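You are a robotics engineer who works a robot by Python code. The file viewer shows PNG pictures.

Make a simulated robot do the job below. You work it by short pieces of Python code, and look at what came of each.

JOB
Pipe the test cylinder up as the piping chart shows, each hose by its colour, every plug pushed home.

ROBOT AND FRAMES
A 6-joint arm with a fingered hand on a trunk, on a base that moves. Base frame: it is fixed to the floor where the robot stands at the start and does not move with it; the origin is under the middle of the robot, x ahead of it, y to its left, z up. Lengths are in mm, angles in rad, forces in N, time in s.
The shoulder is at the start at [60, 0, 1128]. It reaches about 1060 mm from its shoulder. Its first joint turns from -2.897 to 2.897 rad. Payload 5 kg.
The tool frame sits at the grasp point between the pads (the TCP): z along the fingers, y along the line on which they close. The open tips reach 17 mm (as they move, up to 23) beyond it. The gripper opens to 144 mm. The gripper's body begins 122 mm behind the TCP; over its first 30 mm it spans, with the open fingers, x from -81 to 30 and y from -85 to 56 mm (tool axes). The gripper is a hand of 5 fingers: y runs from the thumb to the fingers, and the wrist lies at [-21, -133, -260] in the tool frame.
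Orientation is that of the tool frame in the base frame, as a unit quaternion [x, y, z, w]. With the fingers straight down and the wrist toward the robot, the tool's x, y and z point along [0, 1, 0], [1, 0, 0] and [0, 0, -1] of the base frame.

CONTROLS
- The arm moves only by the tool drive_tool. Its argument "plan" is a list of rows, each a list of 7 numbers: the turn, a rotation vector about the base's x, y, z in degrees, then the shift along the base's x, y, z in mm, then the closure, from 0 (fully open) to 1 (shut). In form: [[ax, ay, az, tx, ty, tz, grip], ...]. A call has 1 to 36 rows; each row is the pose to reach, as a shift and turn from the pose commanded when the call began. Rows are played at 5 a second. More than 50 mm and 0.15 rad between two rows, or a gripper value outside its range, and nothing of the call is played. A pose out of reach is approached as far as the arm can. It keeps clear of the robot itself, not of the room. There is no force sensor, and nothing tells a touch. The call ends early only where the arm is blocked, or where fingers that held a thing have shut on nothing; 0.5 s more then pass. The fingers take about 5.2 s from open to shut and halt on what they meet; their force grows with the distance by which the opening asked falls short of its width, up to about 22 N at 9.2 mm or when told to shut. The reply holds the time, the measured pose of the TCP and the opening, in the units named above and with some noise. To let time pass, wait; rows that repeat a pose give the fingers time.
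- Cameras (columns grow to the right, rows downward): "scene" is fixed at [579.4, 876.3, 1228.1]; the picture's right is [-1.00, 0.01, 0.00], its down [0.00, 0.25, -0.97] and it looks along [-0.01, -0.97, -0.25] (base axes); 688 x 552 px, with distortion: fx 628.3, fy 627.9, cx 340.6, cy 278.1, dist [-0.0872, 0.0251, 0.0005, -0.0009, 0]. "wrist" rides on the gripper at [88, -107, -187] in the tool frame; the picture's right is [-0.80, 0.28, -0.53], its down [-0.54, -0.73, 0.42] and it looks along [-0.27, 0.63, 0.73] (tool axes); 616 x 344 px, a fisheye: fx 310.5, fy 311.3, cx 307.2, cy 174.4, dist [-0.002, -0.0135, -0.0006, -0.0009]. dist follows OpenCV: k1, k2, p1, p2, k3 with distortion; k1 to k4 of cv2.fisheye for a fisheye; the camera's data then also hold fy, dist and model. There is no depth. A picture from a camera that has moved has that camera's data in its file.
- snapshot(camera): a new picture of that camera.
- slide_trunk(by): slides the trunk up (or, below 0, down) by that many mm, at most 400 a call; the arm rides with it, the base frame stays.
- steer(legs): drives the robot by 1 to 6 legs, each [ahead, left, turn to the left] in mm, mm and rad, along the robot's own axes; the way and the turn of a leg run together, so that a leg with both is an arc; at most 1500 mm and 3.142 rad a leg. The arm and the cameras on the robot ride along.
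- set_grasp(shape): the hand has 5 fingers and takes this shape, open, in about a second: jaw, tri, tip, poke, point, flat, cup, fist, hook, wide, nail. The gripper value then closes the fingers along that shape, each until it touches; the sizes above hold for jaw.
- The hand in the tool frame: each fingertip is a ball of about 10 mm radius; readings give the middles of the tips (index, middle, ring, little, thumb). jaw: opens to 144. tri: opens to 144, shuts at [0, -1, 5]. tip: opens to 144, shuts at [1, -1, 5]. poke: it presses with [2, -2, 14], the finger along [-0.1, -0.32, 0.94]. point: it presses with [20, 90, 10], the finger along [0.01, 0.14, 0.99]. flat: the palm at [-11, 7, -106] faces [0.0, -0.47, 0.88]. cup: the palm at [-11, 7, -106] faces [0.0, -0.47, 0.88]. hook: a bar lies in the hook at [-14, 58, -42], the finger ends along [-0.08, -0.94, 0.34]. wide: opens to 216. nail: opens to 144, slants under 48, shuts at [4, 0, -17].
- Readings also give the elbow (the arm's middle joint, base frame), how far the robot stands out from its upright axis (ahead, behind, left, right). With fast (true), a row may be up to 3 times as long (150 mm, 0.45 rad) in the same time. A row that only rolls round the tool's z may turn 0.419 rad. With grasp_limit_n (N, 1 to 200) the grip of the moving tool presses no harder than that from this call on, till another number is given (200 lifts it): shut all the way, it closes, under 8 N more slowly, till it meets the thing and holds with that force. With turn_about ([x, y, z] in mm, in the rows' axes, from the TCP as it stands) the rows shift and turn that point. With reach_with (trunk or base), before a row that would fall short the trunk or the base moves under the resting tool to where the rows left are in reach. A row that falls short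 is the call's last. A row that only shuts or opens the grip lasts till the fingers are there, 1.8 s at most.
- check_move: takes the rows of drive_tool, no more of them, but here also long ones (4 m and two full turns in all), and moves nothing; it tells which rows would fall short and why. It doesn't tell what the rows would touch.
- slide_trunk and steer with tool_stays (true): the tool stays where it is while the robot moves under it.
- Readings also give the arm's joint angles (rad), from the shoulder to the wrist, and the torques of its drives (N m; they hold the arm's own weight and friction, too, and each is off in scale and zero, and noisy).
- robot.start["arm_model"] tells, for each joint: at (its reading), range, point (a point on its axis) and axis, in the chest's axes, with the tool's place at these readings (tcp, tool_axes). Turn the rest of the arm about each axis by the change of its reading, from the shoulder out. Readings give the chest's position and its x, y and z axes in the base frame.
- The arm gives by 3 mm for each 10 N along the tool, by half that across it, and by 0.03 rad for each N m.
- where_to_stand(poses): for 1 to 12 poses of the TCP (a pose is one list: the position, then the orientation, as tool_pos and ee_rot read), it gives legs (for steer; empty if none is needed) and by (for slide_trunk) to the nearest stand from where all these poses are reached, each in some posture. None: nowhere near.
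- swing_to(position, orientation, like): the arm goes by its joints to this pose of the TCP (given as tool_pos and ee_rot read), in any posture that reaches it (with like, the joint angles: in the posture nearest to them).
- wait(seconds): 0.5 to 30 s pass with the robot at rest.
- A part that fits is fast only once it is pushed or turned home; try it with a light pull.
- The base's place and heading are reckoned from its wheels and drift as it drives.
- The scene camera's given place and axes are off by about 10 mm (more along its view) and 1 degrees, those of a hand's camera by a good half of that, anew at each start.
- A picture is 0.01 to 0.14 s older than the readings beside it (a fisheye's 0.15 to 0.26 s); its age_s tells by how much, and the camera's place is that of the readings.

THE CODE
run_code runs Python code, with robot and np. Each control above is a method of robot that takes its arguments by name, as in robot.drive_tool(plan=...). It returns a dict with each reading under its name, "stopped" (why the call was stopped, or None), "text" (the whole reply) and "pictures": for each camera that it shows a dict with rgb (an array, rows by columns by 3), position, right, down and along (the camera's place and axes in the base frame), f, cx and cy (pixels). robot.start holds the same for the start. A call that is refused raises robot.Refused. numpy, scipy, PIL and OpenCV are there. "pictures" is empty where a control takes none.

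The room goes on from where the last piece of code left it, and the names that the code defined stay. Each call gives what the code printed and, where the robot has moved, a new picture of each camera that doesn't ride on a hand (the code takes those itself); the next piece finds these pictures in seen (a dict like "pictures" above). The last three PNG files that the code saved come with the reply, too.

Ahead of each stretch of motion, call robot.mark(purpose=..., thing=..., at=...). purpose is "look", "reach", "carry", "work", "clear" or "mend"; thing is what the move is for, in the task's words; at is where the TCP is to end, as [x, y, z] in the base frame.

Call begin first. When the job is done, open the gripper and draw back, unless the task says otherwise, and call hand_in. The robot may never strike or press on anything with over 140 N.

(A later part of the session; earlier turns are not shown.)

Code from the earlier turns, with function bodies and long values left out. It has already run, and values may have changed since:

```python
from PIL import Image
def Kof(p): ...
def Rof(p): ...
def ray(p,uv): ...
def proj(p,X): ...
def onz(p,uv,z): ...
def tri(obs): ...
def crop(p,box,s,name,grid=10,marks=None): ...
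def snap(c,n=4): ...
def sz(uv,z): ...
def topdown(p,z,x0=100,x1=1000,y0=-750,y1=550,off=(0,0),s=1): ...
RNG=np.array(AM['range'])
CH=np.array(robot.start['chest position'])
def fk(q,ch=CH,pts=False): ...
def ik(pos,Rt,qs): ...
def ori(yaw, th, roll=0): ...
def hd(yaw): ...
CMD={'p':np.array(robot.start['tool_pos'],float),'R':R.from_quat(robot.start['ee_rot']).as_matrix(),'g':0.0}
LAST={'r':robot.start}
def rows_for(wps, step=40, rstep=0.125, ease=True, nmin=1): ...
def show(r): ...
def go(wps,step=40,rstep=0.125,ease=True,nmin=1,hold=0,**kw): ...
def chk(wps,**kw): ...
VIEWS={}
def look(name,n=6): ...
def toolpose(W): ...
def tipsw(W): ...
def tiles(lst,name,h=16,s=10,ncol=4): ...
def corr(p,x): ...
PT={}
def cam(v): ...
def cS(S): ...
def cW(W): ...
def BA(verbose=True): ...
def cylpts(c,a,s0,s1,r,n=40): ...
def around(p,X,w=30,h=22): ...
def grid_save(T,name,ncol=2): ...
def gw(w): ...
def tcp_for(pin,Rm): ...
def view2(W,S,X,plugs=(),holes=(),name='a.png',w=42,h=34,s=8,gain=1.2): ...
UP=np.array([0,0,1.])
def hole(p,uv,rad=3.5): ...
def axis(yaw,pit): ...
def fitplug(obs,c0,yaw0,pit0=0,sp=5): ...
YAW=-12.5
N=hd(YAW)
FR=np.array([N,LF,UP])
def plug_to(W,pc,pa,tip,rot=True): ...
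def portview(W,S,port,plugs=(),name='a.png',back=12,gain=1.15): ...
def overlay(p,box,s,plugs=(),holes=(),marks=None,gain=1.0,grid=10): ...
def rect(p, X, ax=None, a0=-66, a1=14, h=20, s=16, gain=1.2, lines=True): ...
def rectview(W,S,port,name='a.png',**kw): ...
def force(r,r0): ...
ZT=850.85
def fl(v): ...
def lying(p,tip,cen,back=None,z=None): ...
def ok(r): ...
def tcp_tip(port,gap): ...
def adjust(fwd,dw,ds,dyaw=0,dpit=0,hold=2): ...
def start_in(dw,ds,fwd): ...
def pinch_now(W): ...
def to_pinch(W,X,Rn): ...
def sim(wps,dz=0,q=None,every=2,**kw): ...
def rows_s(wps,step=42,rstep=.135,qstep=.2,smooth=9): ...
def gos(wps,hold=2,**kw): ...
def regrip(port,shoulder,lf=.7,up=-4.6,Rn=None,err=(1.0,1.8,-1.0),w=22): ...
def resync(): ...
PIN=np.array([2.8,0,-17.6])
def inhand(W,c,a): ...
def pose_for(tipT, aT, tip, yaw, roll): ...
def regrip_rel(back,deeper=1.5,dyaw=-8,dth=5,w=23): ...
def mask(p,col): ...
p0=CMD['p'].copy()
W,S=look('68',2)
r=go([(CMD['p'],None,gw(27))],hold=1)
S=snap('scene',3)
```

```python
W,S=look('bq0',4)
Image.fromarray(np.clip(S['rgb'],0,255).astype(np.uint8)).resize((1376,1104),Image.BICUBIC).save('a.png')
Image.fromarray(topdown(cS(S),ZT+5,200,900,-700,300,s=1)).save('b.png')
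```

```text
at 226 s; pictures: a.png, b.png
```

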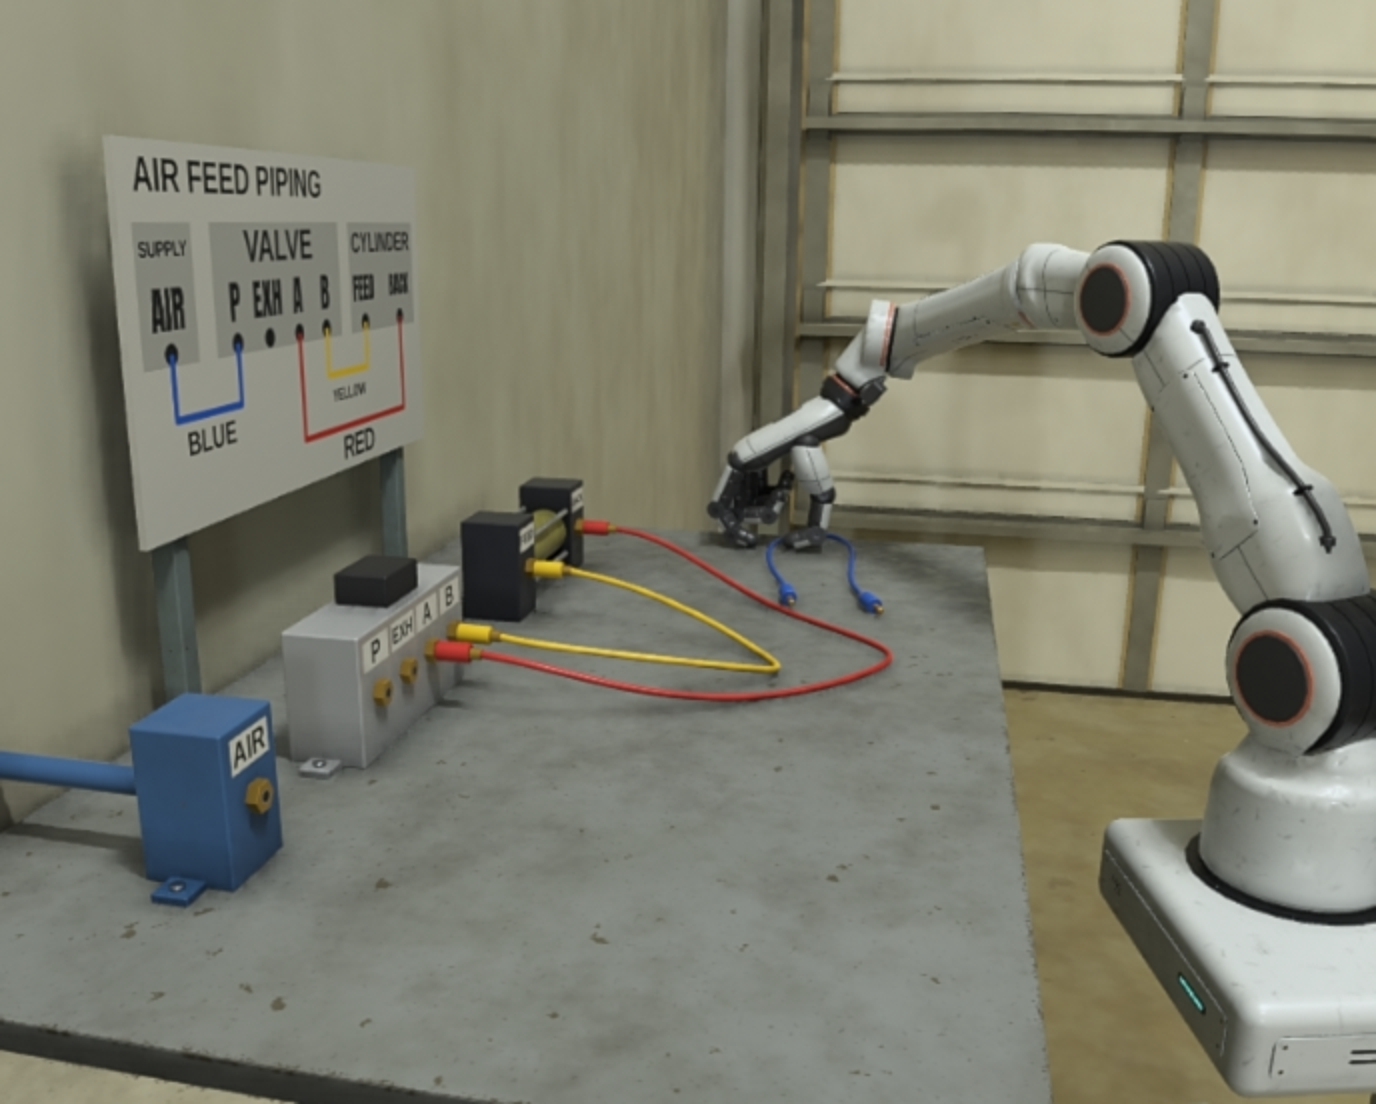

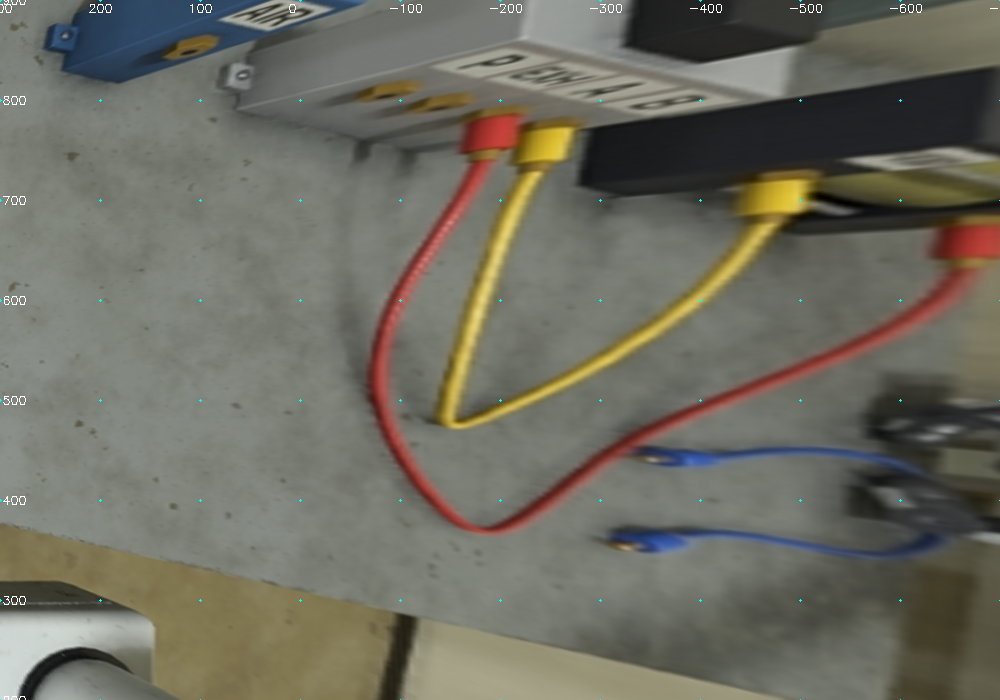

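```python
c=np.array([443,-372,ZT+8.]);yaw=87
Rg=ori(yaw,8);pin=c-2*hd(yaw)+3*UP
pg=tcp_for(pin,Rg)
robot.mark(purpose="reach",thing="first plug of the blue hose",at=fl(pg))
p0=CMD['p'].copy()
r=go([(p0+[0,8,35],None,None),((p0+pg)/2+[0,0,50],ori(83,6),None),(pg+22*UP,Rg,None)],hold=2)
W,S=look('bq1',5)
crop(255*(W['rgb']/255)**.85,(0,0,616,344),2,'a.png',grid=50)
view2(W,S,c,plugs=[(c,hd(yaw))],name='b.png')
```

```text
t 228.9 stopped None pos [441.5, -373.7, 865.5] err [-0.9 -0.6  0.1] roterr deg [-0.29 -0.03  0.07] w 27.6
  q [1.044, 0.168, 0.0, 1.815, 0.407, 1.18, -1.625] tau [-0.14, -30.71, -0.6, -13.62, 1.65, 0.3, 0.13] chest [0.7, -0.8, 909.1]
  tips [[4.1, 23.6, -15.6], [-12.7, -6.8, -67.4], [-36.0, -9.7, -78.7], [-49.7, -11.7, -88.3], [2.5, -25.1, -17.7]]
at 229 s; pictures: scene, a.png, b.png
```

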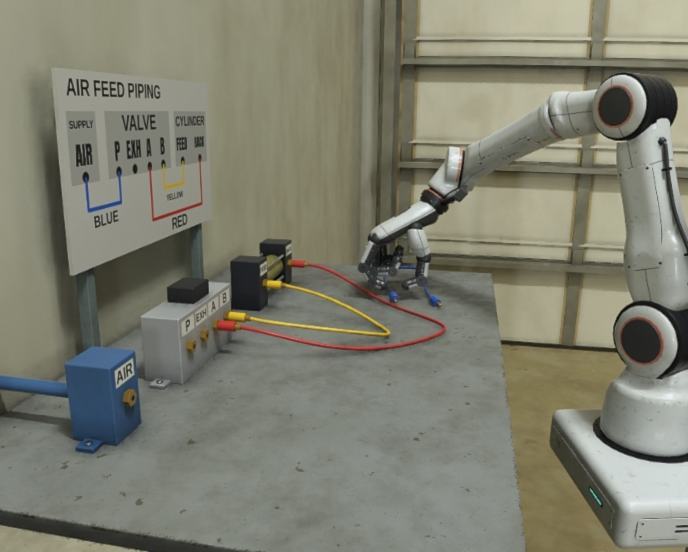

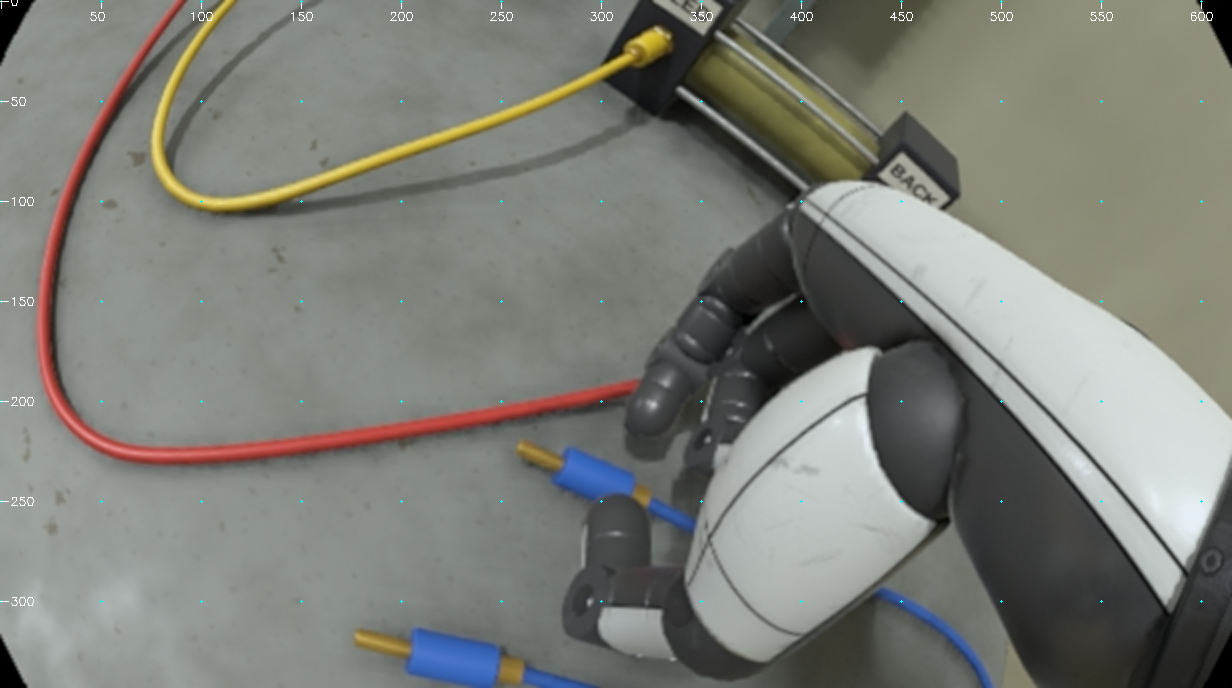

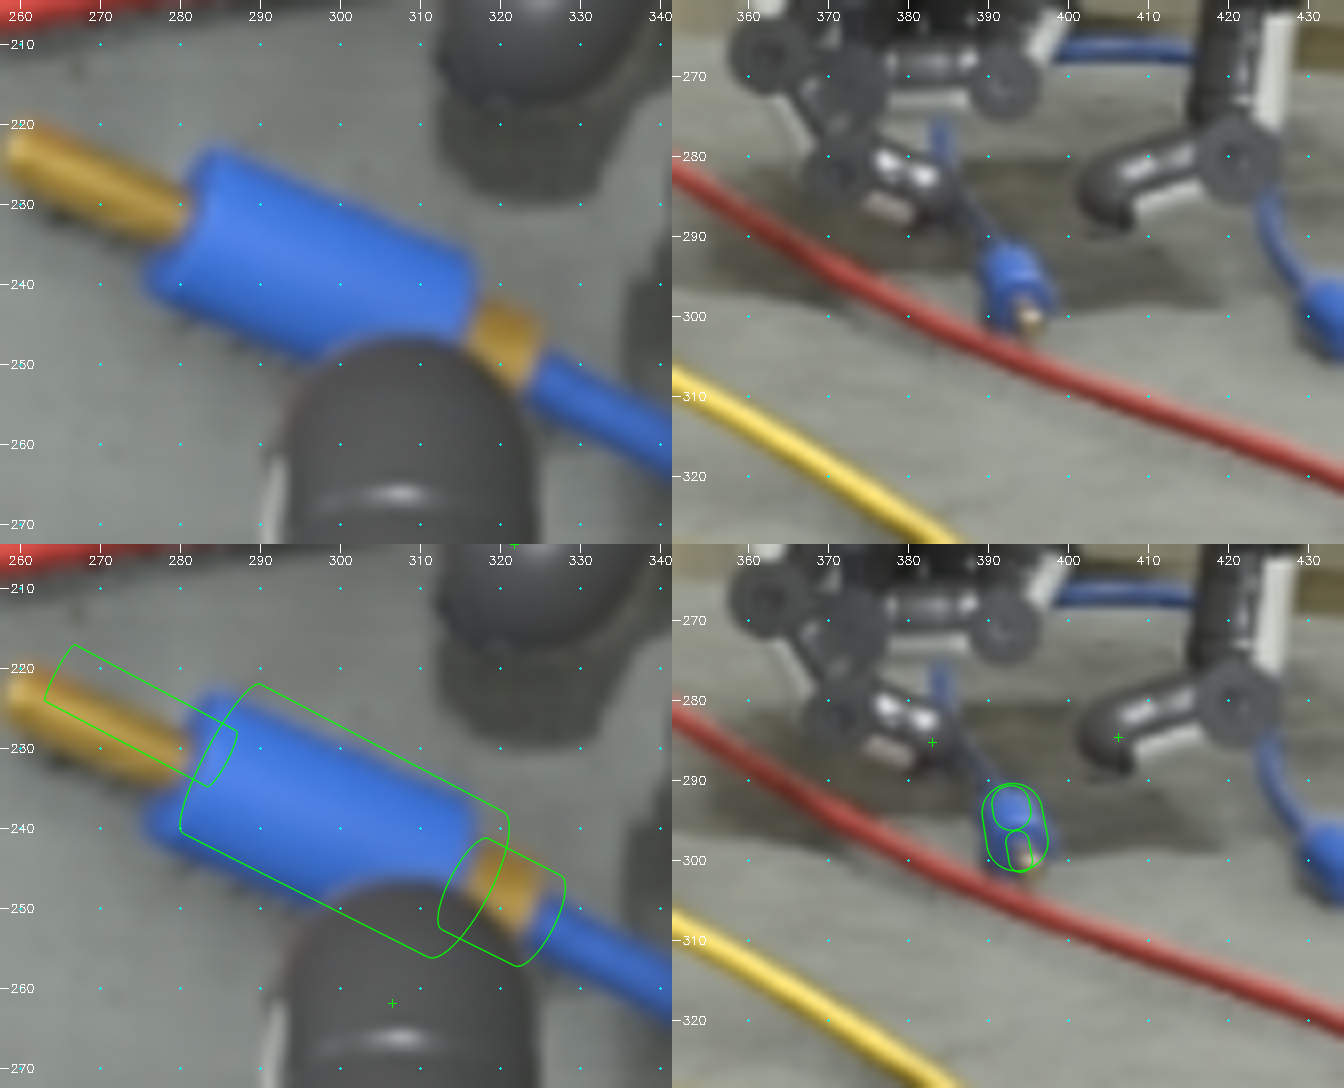

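```python
c,yaw=lying(cW(W),(259.2,223.3),(296.8,238.2),(323.5,249.8))
c2,yaw2=lying(cW(W),(178.5,318),(228,328),(261,335.5))
for uv in [(260,203),(290,198),(315,193)]: print(onz(cW(W),uv,ZT+4))
print(tipsw(W))
# reach check for P
CHP=np.array(LAST['r']['chest position'])
for roll in (0,12,24):
    Rg=ori(yaw,8);tipT=PIN+Rg.T@(33.5*hd(yaw)-2.4*UP);aT=Rg.T@hd(yaw)
    for port in ('p','air'):
        if port=='air': PT['air']=onz(cam('S'),(132.6,397.6),900.7)
        for d in(-16,45):
            p,Rm=pose_for(tipT,aT,PT[port]+d*N,YAW,roll)
            for dz in(0,220):
                q,e=ik(p-(CHP-CH)-[0,0,dz],Rm,np.array([0,.5,0,1.2,0,1.2,0.]))
                print(roll,port,d,dz,np.round(p),np.round(q,2),round(e,1))
print(PT['air'],RNG)
```

```text
centre [ 442.523 -368.828  858.85 ] yaw 92.4946623244215 tip dist 31.24109051933593 len 55.0256328260995
centre [ 360.468 -342.221  858.85 ] yaw 100.3250911348033 tip dist 32.337675928432404 len 54.93800087326061
[ 458.895 -333.129  854.85 ]
[ 475.733 -354.597  854.85 ]
[ 491.958 -374.202  854.85 ]
[[ 465.157 -372.938  881.528]
 [ 416.424 -372.314  883.355]]
0 p -16 0 [729.  43. 885.] [-0.28  0.69  0.    1.02 -1.3   2.03  1.46] 0.0
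0 p -16 220 [729.  43. 885.] [-0.28  0.88  0.    1.25 -1.1   1.56  1.93] 0.0
0 p 45 0 [788.  30. 885.] [-0.24  0.97  0.    0.55 -1.44  2.23  1.19] 0.0
0 p 45 220 [788.  30. 885.] [-0.24  1.07  0.    0.91 -1.15  1.69  1.75] 0.0
0 air -16 0 [768. 216. 885.] [-0.49  1.16  0.    0.21 -1.74  2.65  1.01] 25.0
0 air -16 220 [768. 216. 885.] [-0.49  1.45  0.    0.21 -1.41  2.28  1.45] 0.1
0 air 45 0 [827. 203. 885.] [-0.44  1.17  0.    0.21 -1.56  2.41  1.17] 58.0
0 air 45 220 [827. 203. 885.] [-0.44  1.44  0.    0.21 -1.32  2.11  1.51] 34.1
12 p -16 0 [730.  46. 885.] [-0.21  0.6   0.    1.11 -1.03  1.84  1.52] 0.0
12 p -16 220 [730.  46. 885.] [-0.21  0.78  0.    1.36 -0.87  1.33  1.93] 0.0
12 p 45 0 [789.  33. 885.] [-0.17  0.84  0.    0.72 -1.12  2.02  1.33] 0.0
12 p 45 220 [789.  33. 885.] [-0.17  0.95  0.    1.06 -0.9   1.46  1.78] 0.0
12 air -16 0 [769. 219. 885.] [-0.43  1.13  0.    0.21 -1.45  2.52  1.14] 6.8
12 air -16 220 [769. 219. 885.] [-0.43  1.1   0.    0.79 -0.96  1.74  1.84] 0.0
12 air 45 0 [828. 206. 885.] [-0.39  1.14  0.    0.21 -1.3   2.31  1.26] 40.8
12 air 45 220 [828. 206. 885.] [-0.38  1.42  0.    0.21 -1.1   2.01  1.56] 12.3
24 p -16 0 [730.  49. 886.] [-0.13  0.52  0.    1.2  -0.76  1.67  1.52] 0.0
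24 p -16 220 [730.  49. 886.] [-0.13  0.71  0.    1.46 -0.62  1.13  1.86] 0.0
24 p 45 0 [790.  36. 886.] [-0.1   0.74  0.    0.85 -0.83  1.83  1.39] 0.0
24 p 45 220 [790.  36. 886.] [-0.1   0.88  0.    1.17 -0.64  1.27  1.74] 0.0
24 air -16 0 [769. 222. 886.] [-0.37  0.87  0.    0.64 -0.94  2.05  1.52] 0.0
24 air -16 220 [769. 222. 886.] [-0.37  0.95  0.    1.03 -0.68  1.43  1.92] 0.0
24 air 45 0 [829. 209. 886.] [-0.32  1.12  0.    0.21 -1.06  2.22  1.33] 22.3
24 air 45 220 [829. 209. 886.] [-0.32  1.21  0.    0.57 -0.76  1.67  1.73] 0.0
[816.966 203.946 900.7  ] [[-2.862  2.862]
 [-1.466  2.059]
 [ 0.     0.   ]
 [ 0.035  2.566]
 [-2.862  2.862]
 [-2.862  2.862]
 [-3.002  3.002]]
at 229 s; pictures: none, as the robot has not moved
```

```python
Rg=ori(91,8);X=c-2*hd(yaw);X[2]=ZT+10.4
r0=LAST['r']
pg=to_pinch(W,X,Rg)
r=go([(pg+8*UP,Rg,None),(pg,None,None)],step=7,ease=False,hold=2)
print(force(r,r0));W,S=look('bq2',4);print(tipsw(W))
view2(W,S,c,plugs=[(c,hd(yaw))],name='b.png')
```

```text
t 230.1 stopped None pos [444.6, -371.0, 844.9] err [ 1.1 -0.4  1.5] roterr deg [-0.22  0.07  0.22] w 27.6
  q [1.04, 0.213, 0.0, 1.813, 0.417, 1.196, -1.717] tau [-0.42, -32.89, -0.96, -12.66, 1.67, 0.29, 0.23] chest [0.8, -0.8, 909.1]
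  tips [[4.1, 23.6, -15.6], [-12.7, -6.8, -67.4], [-36.0, -9.7, -78.7], [-49.7, -11.7, -88.3], [2.5, -25.1, -17.7]]
[ 0.5  0.6 -1.6]
[[ 468.175 -368.547  860.879]
 [ 419.529 -371.456  862.81 ]]
at 230 s; pictures: scene, b.png
```

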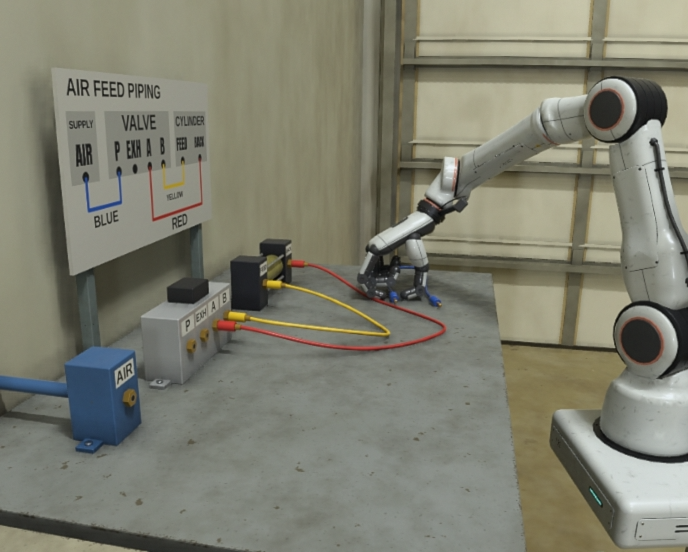

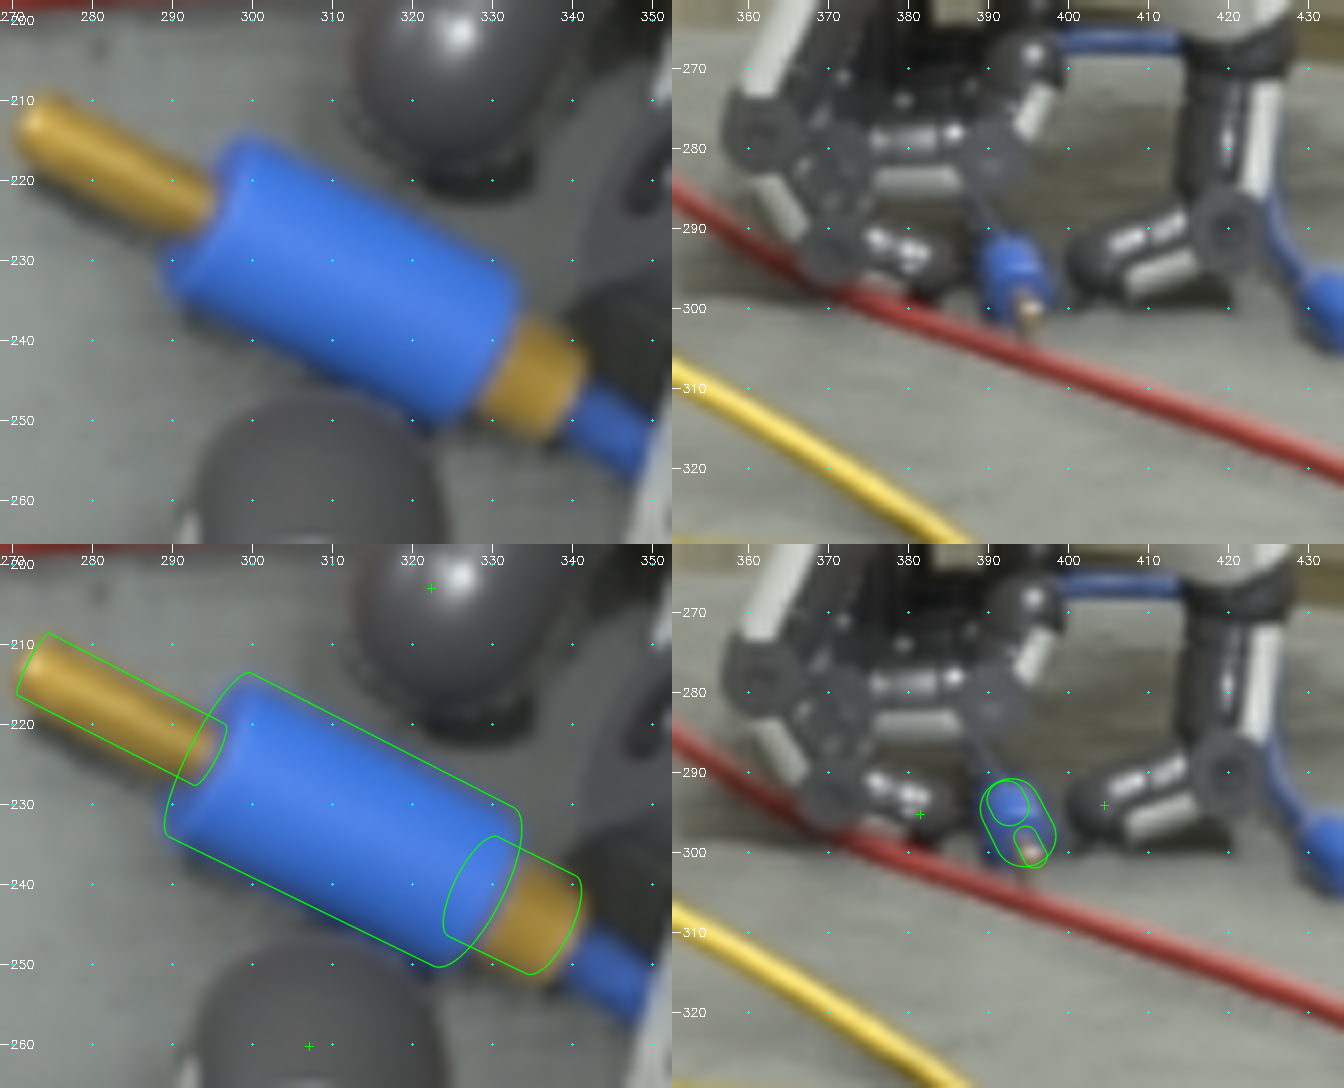

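```python
r=go([(CMD['p']+[-1,0,-.8],None,1.0)],hold=3)
print(force(r,r0));W,S=look('bq3',4);print(tipsw(W))
view2(W,S,c,plugs=[(c,hd(yaw))],name='b.png')
```

```text
t 231.4 stopped None pos [442.2, -370.6, 844.6] err [-0.3 -0.   2. ] roterr deg [-0.22  0.07  0.22] w 8.9
  q [1.042, 0.211, 0.0, 1.817, 0.419, 1.194, -1.719] tau [-0.46, -31.69, -0.88, -12.85, 1.63, 0.32, 0.15] chest [0.8, -0.8, 909.1]
  tips [[5.0, 12.7, -15.9], [-12.0, -5.7, -70.4], [-34.5, -10.2, -82.0], [-52.2, -10.4, -90.2], [2.7, -17.3, -18.1]]
[ 0.4  0.6 -1.4]
[[ 454.86  -367.529  861.013]
 [ 424.924 -370.746  862.923]]
at 231 s; pictures: scene, b.png
```

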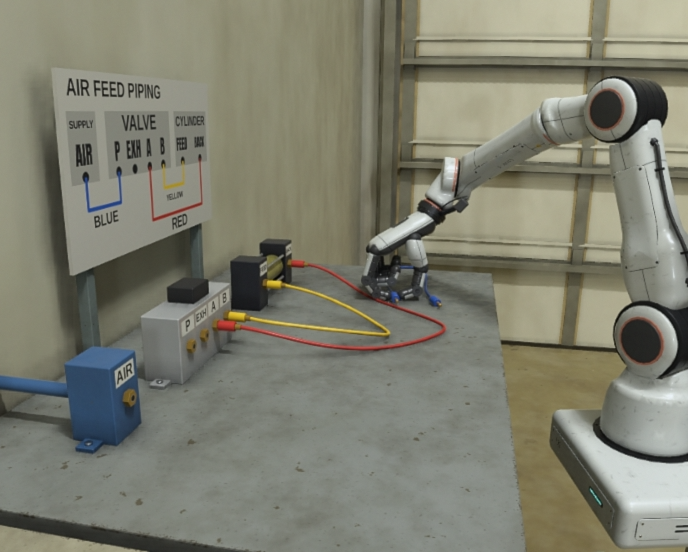

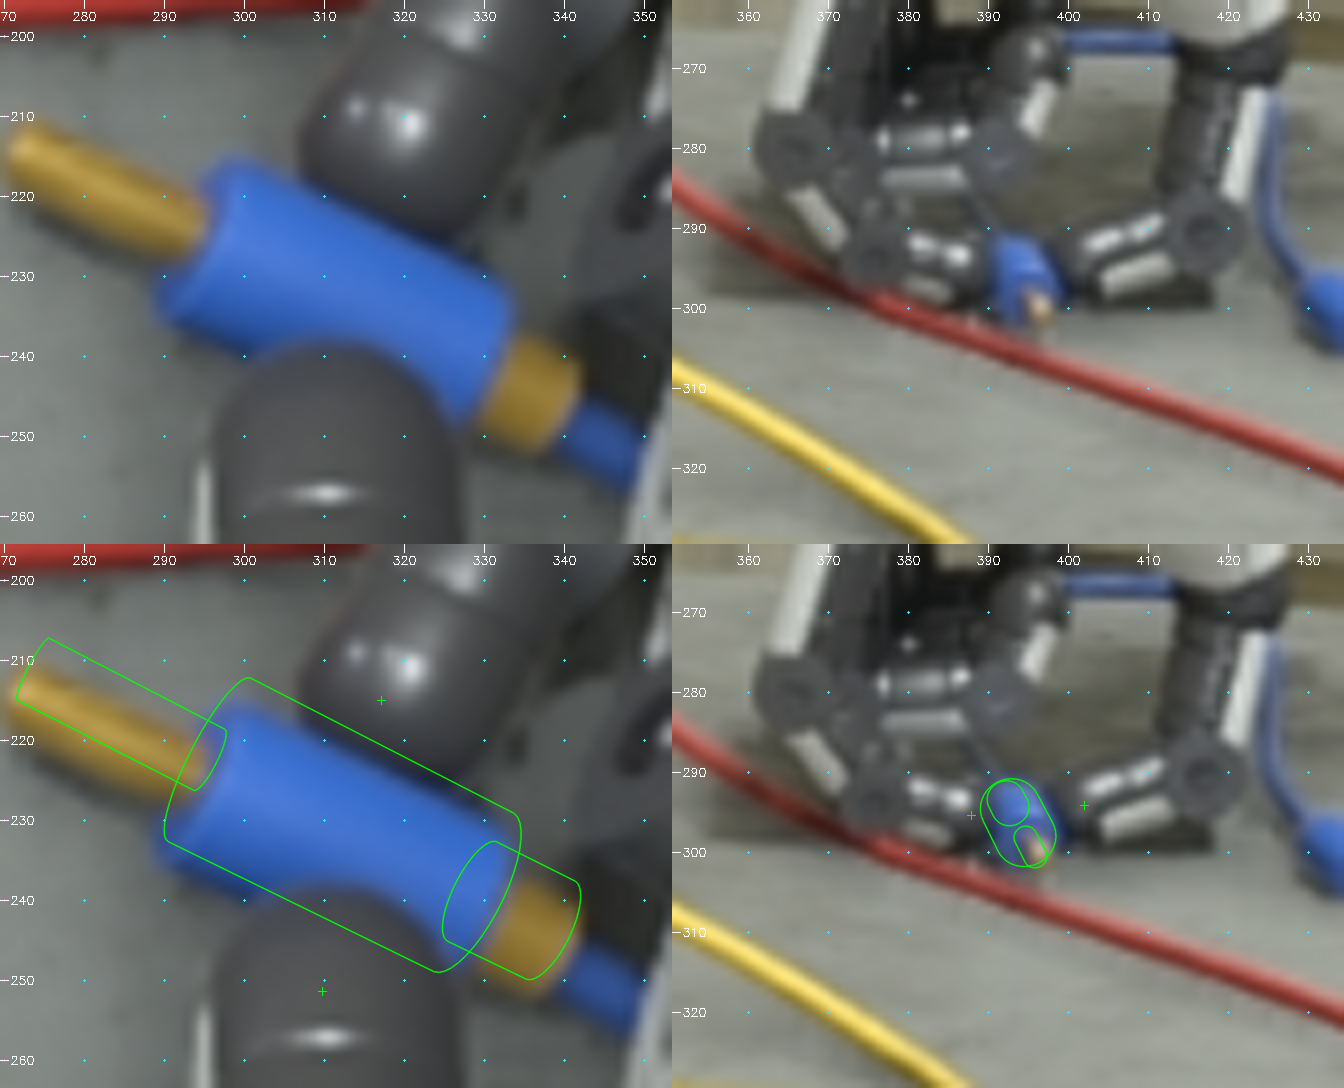

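```python
c,yaw=lying(cW(W),(271.8,214.5),(311.2,232.8),(339,245.5))
tipT,aT=inhand(W,c,hd(yaw));print(tipT,aT)
pP,RP=pose_for(tipT,aT,PT['p']-16*N,YAW,15)
robot.mark(purpose="carry",thing="first plug of the blue hose to port P",at=fl(pP))
r=go([(CMD['p']+26*UP,None,None)],step=8,ease=False,hold=1)
W,S=look('bq4',5);print(tipsw(W))
p,Rm=toolpose(W);cc=p+Rm@(tipT-31.5*aT)
view2(W,S,cc,plugs=[(cc,Rm@aT)],name='b.png')
```

```text
centre [ 440.69  -368.508  858.85 ] yaw 94.56134153783285 tip dist 30.946122470093822 len 54.31748066804434
[35.19  -3.318 -9.567] [ 0.989 -0.058  0.135]
t 232.6 stopped None pos [443.8, -371.5, 870.6] err [ 1.3 -0.9  2. ] roterr deg [-0.22  0.07  0.22] w 8.0
  q [1.04, 0.187, 0.0, 1.782, 0.377, 1.246, -1.689] tau [-0.73, -31.42, -0.81, -13.49, 1.72, 0.38, 0.2] chest [-0.2, -1.9, 907.2]
  tips [[4.3, 13.0, -15.4], [-11.0, -3.8, -82.9], [-36.0, -6.7, -92.9], [-52.0, -7.7, -100.2], [2.7, -17.3, -18.1]]
[[ 456.772 -369.048  886.423]
 [ 426.524 -371.646  888.923]]
at 233 s; pictures: scene, b.png
```

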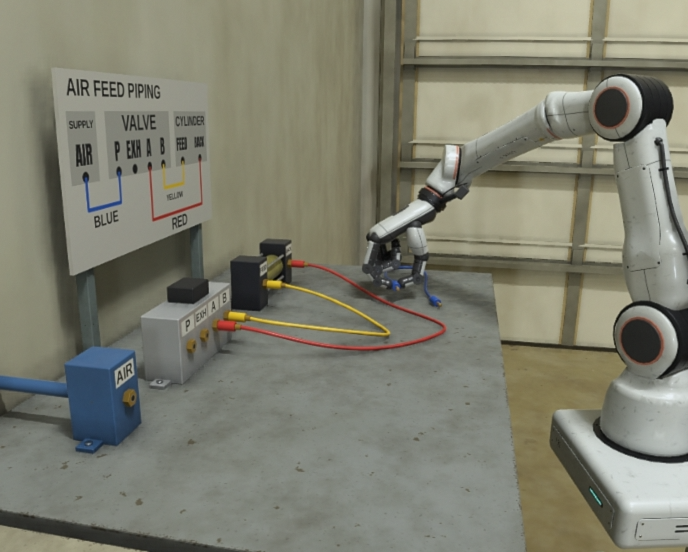

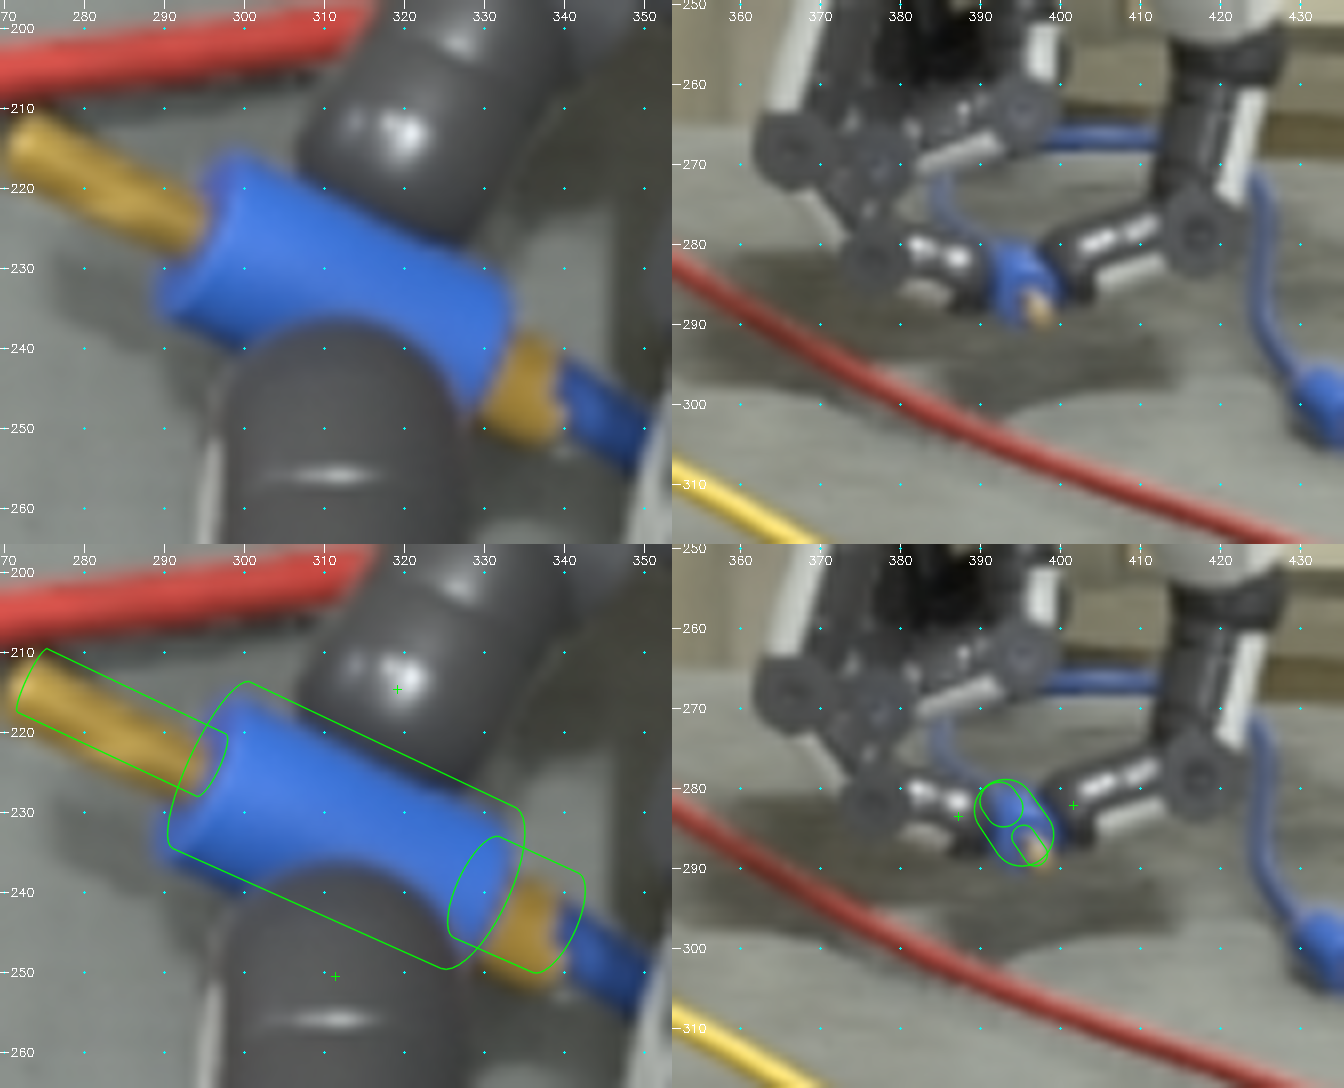

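```python
ks=list(VIEWS.keys());print([(k,VIEWS[k][0]['r'].get('grip_width')) for k in ks[-22:]])
ims=[]
for i in range(3):
    w=snap('wrist',3);print(w['r']['time'],w['r']['grip_width'],w['r']['fingertips'][0],w['r']['fingertips'][4])
    ims.append(overlay(w,(268,195,352,263),8,gain=1.2))
grid_save([ims[0],ims[2]],'a.png')
```

```text
[('52', 51.4), ('53', 24.4), ('54', 7.6), ('55', 27.8), ('56', 27.8), ('57', 10.1), ('58', 9.5), ('59', 9.6), ('60', 10.0), ('61', 4.0), ('62', 3.7), ('63', 3.9), ('64', 1.6), ('65', 23.3), ('66', 0.0), ('67', 0.0), ('68', 0.0), ('bq0', 27.6), ('bq1', 27.6), ('bq2', 27.6), ('bq3', 8.9), ('bq4', 8.0)]
Traceback (most recent call last):
  File "code96", line 4, in <module>
    w=snap('wrist',3);print(w['r']['time'],w['r']['grip_width'],w['r']['fingertips'][0],w['r']['fingertips'][4])
                            ~~~~~~^^^^^^^^
KeyError: 'time'
at 233 s; pictures: none, as the robot has not moved
```

```python
ims=[]
for k in('57','58','59','54'):
    w=VIEWS[k][0];print(k,w['r']['grip_width'],w['r']['fingertips'][0],w['r']['fingertips'][4],w['r']['tool_pos'],tipsw(w)[:,2])
for k in('57','58','59'):
    ims.append(overlay(VIEWS[k][0],(268,195,352,263),8,gain=1.2))
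w=snap('wrist',5);ims.append(overlay(w,(268,195,352,263),8,gain=1.2));print(w['r'])
grid_save(ims,'a.png')
```

```text
57 10.1 [6.1, 14.5, -15.6] [2.8, -16.3, -18.9] [536.3, 26.3, 842.6] [858.801 861.802]
58 9.5 [4.3, 14.2, -15.4] [4.6, -16.5, -18.1] [700.5, -96.2, 885.5] [894.135 909.12 ]
59 9.6 [4.3, 14.2, -15.4] [4.5, -16.1, -17.9] [708.8, -97.5, 886.0] [894.591 909.384]
54 7.6 [1.7, 16.2, 6.1] [-0.4, -13.8, 3.5] [533.2, 27.4, 880.5] [874.763 876.972]
{'stopped': None, 'text': 'taken', 'taken': ''}
at 233 s; pictures: a.png
```

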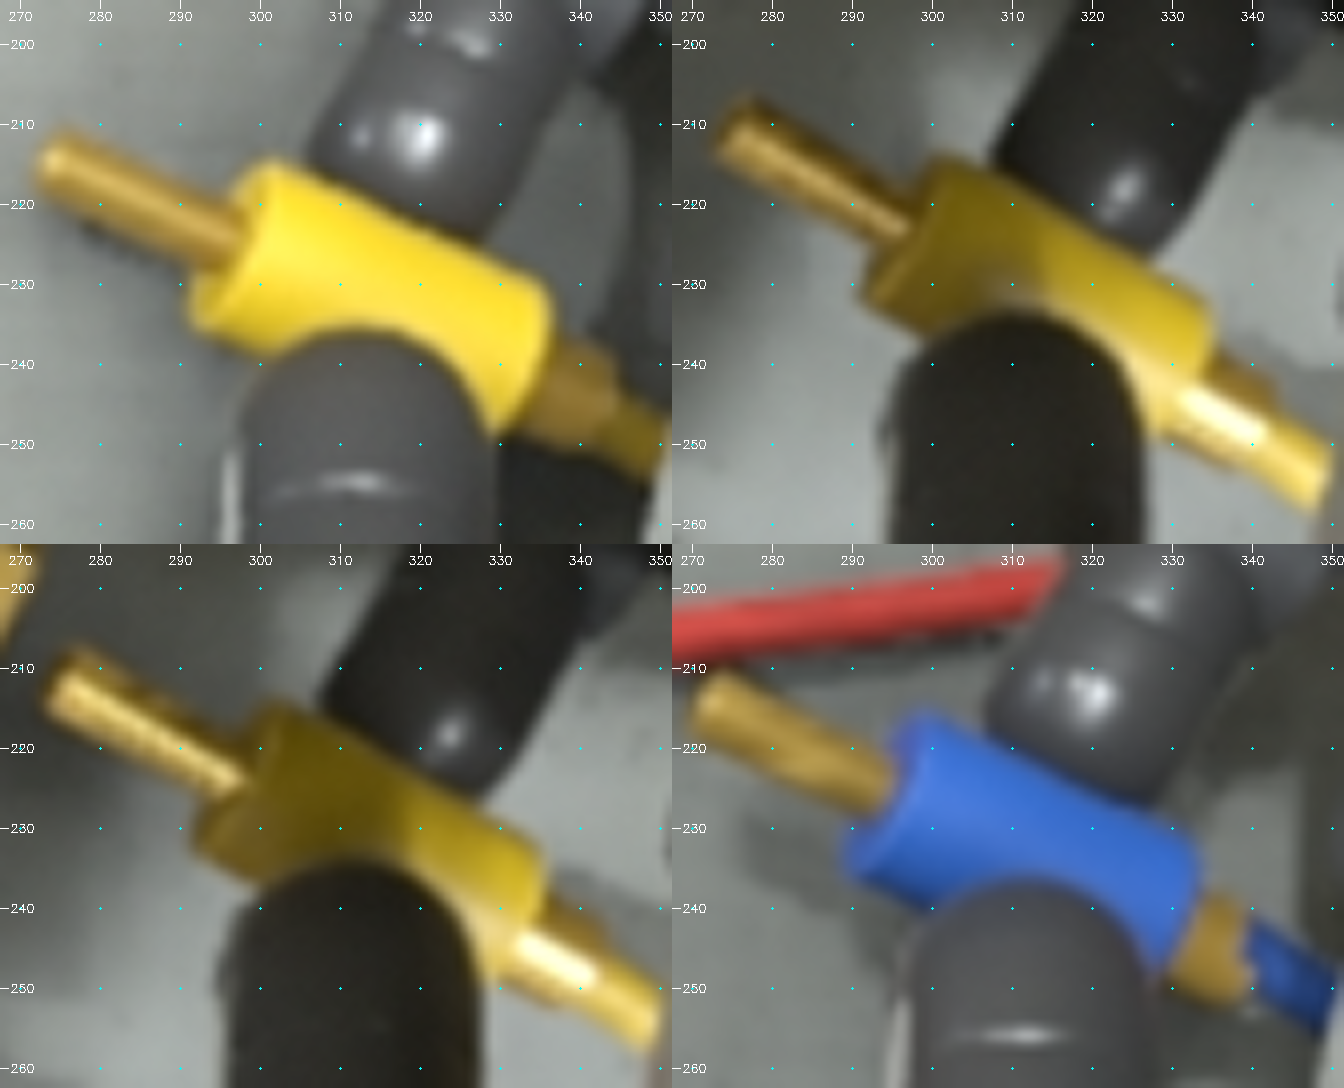

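```python
r=robot.wait(seconds=1.5);show(r)
w2=snap('wrist',5)
grid_save([overlay(w,(268,195,352,263),8,gain=1.2),overlay(w2,(268,195,352,263),8,gain=1.2)],'a.png')
```

```text
t 234.1 stopped None pos [443.9, -371.5, 870.5] err [ 1.4 -0.9  1.9] roterr deg [-0.22  0.24  0.23] w 8.0
  q [1.04, 0.187, 0.0, 1.78, 0.377, 1.248, -1.691] tau [-0.5, -31.97, -0.74, -13.35, 1.78, 0.27, 0.18] chest [-0.2, -2.0, 907.2]
  tips [[5.1, 13.5, -16.3], [-11.0, -3.8, -82.9], [-36.0, -6.7, -92.9], [-52.0, -7.7, -100.2], [2.7, -17.3, -18.1]]
at 234 s; pictures: scene, a.png
```

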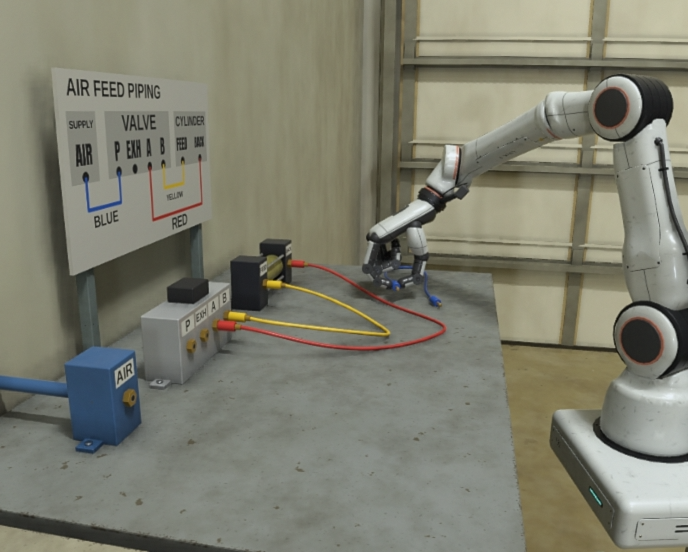

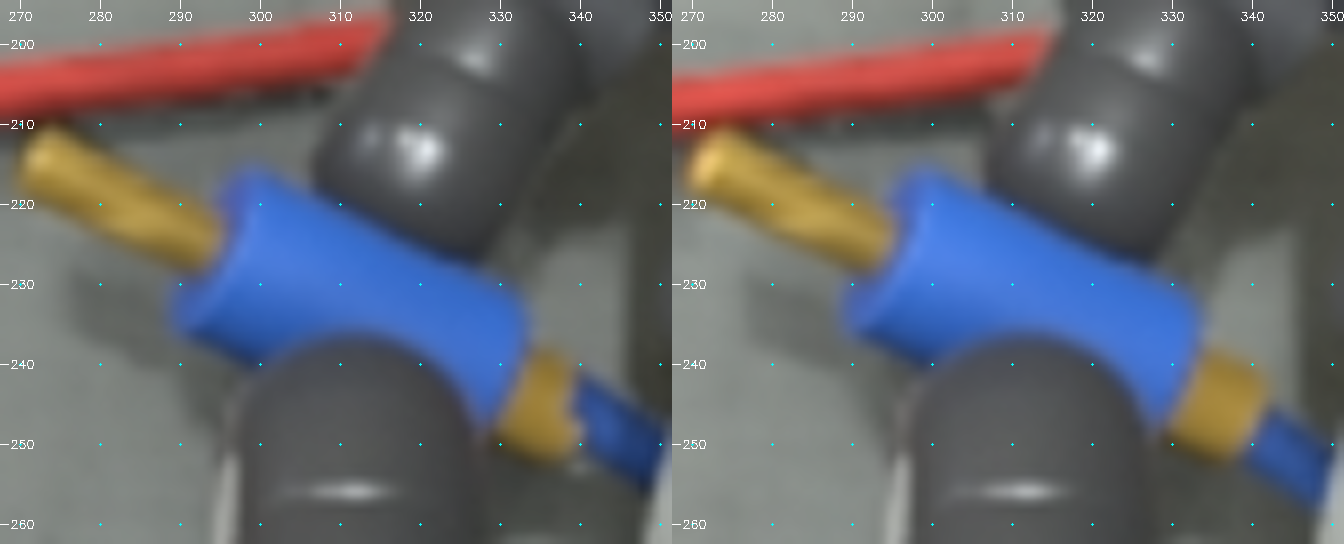

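```python
pP,RP=pose_for(tipT,aT,PT['p']-16*N,YAW,24)
def mid(tip,yaw,roll): return pose_for(tipT,aT,tip,yaw,roll)+(None,)
wps=[mid([462,-275,945],82,3),mid([560,-85,965],48,12),mid([680,30,935],8,20),mid(PT['p']-42*N+5*UP,YAW+3,24),(pP,RP,None)]
r=gos(wps,hold=2,step=36,rstep=.12)
W,S=look('bq5',5)
M=rectview(W,S,'p')
Image.fromarray(topdown(cS(S),ZT+5,200,900,-700,300,s=1)).save('b.png')
```

```text
rows 22 ik err 0.0 qmin [-0.14 -0.2   0.    1.14 -0.79  1.01 -1.69] qmax [1.04 0.56 0.   1.97 0.38 1.76 1.52] end [-0.12  0.56  0.    1.14 -0.79  1.76  1.52]
t 240.1 stopped None pos [729.8, 47.6, 887.4] err [-0.2  0.2  0.8] roterr deg [0.07 0.13 0.09] w 7.8
  q [-0.12, 0.55, 0.0, 1.143, -0.787, 1.756, 1.517] tau [-0.16, -43.76, -0.83, -13.09, -0.59, -0.74, 0.13] chest [0.3, 0.3, 907.3]
  tips [[5.1, 13.5, -16.3], [-11.0, -3.8, -82.9], [-36.0, -6.7, -92.9], [-53.3, -8.1, -100.7], [2.7, -17.3, -18.1]]
up dirs (N,LF,UP): [array([-0. , -1. ,  0.1]), array([-0.  , -0.38,  0.92])]
at 240 s; pictures: scene, a.png, b.png
```

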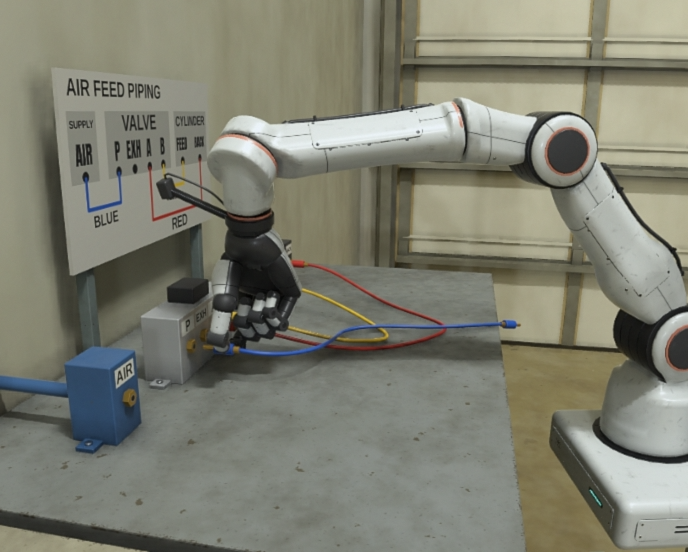

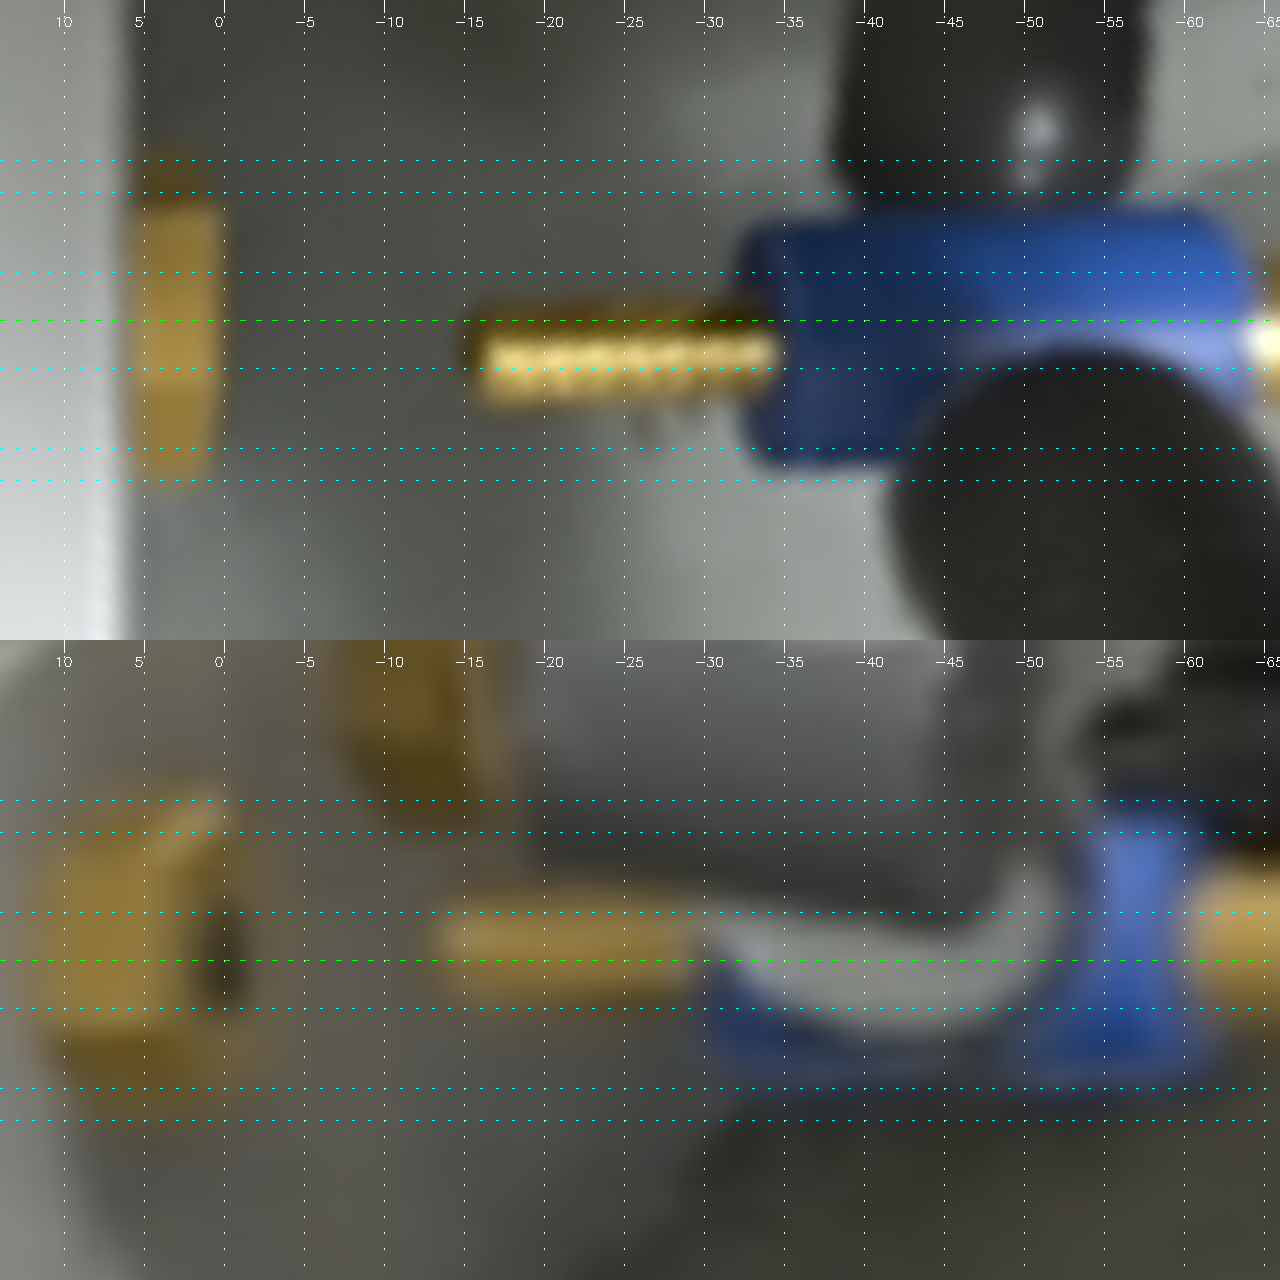

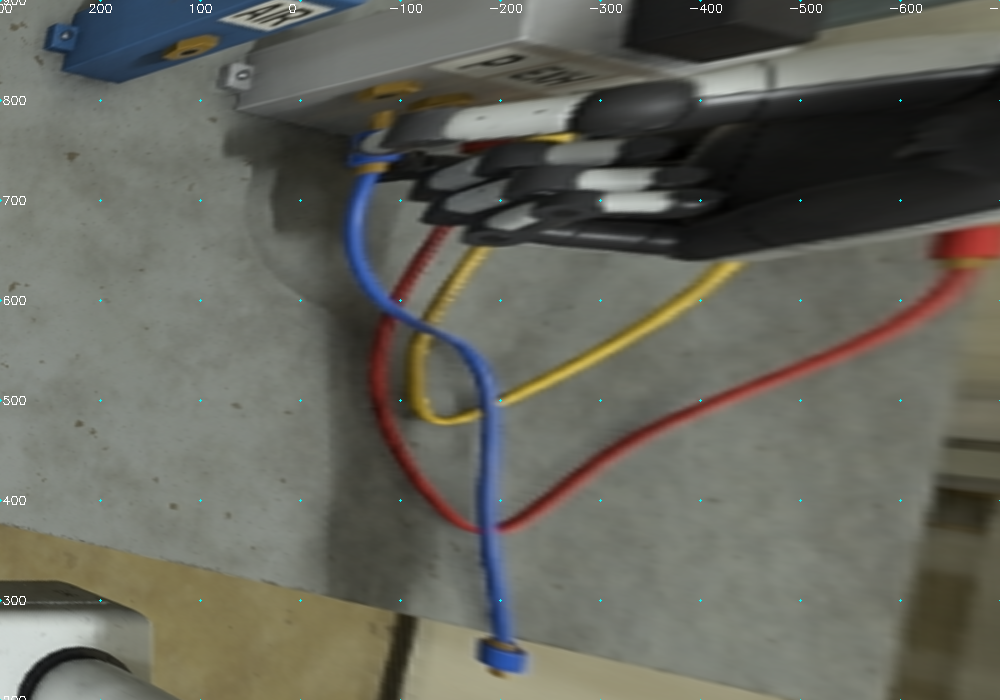

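```python
OFFT=FR@(-RP@tipT);print(OFFT)
r=adjust(9,2.0,-1.0,-1,0)
W,S=look('bq6',5)
M=rectview(W,S,'p')
crop(S,(320,280,560,380),5,'b.png',grid=20)
```

```text
[-33.705   4.555 -13.569]
LF,UP [-2.21  -2.004]
t 241.4 stopped None pos [738.3, 42.7, 885.7] err [-0.2 -1.2  1.1] roterr deg [0.05 0.23 0.04] w 7.8
  q [-0.115, 0.586, 0.0, 1.094, -0.799, 1.782, 1.511] tau [-0.84, -45.23, -0.87, -13.01, -0.55, -0.75, 0.21] chest [0.4, 0.3, 907.3]
  tips [[5.1, 13.5, -16.3], [-11.0, -3.8, -82.9], [-36.0, -6.7, -92.9], [-53.3, -8.1, -100.7], [2.7, -17.3, -18.1]]
up dirs (N,LF,UP): [array([-0.  , -1.  ,  0.09]), array([-0.  , -0.38,  0.92])]
at 242 s; pictures: scene, a.png, b.png
```

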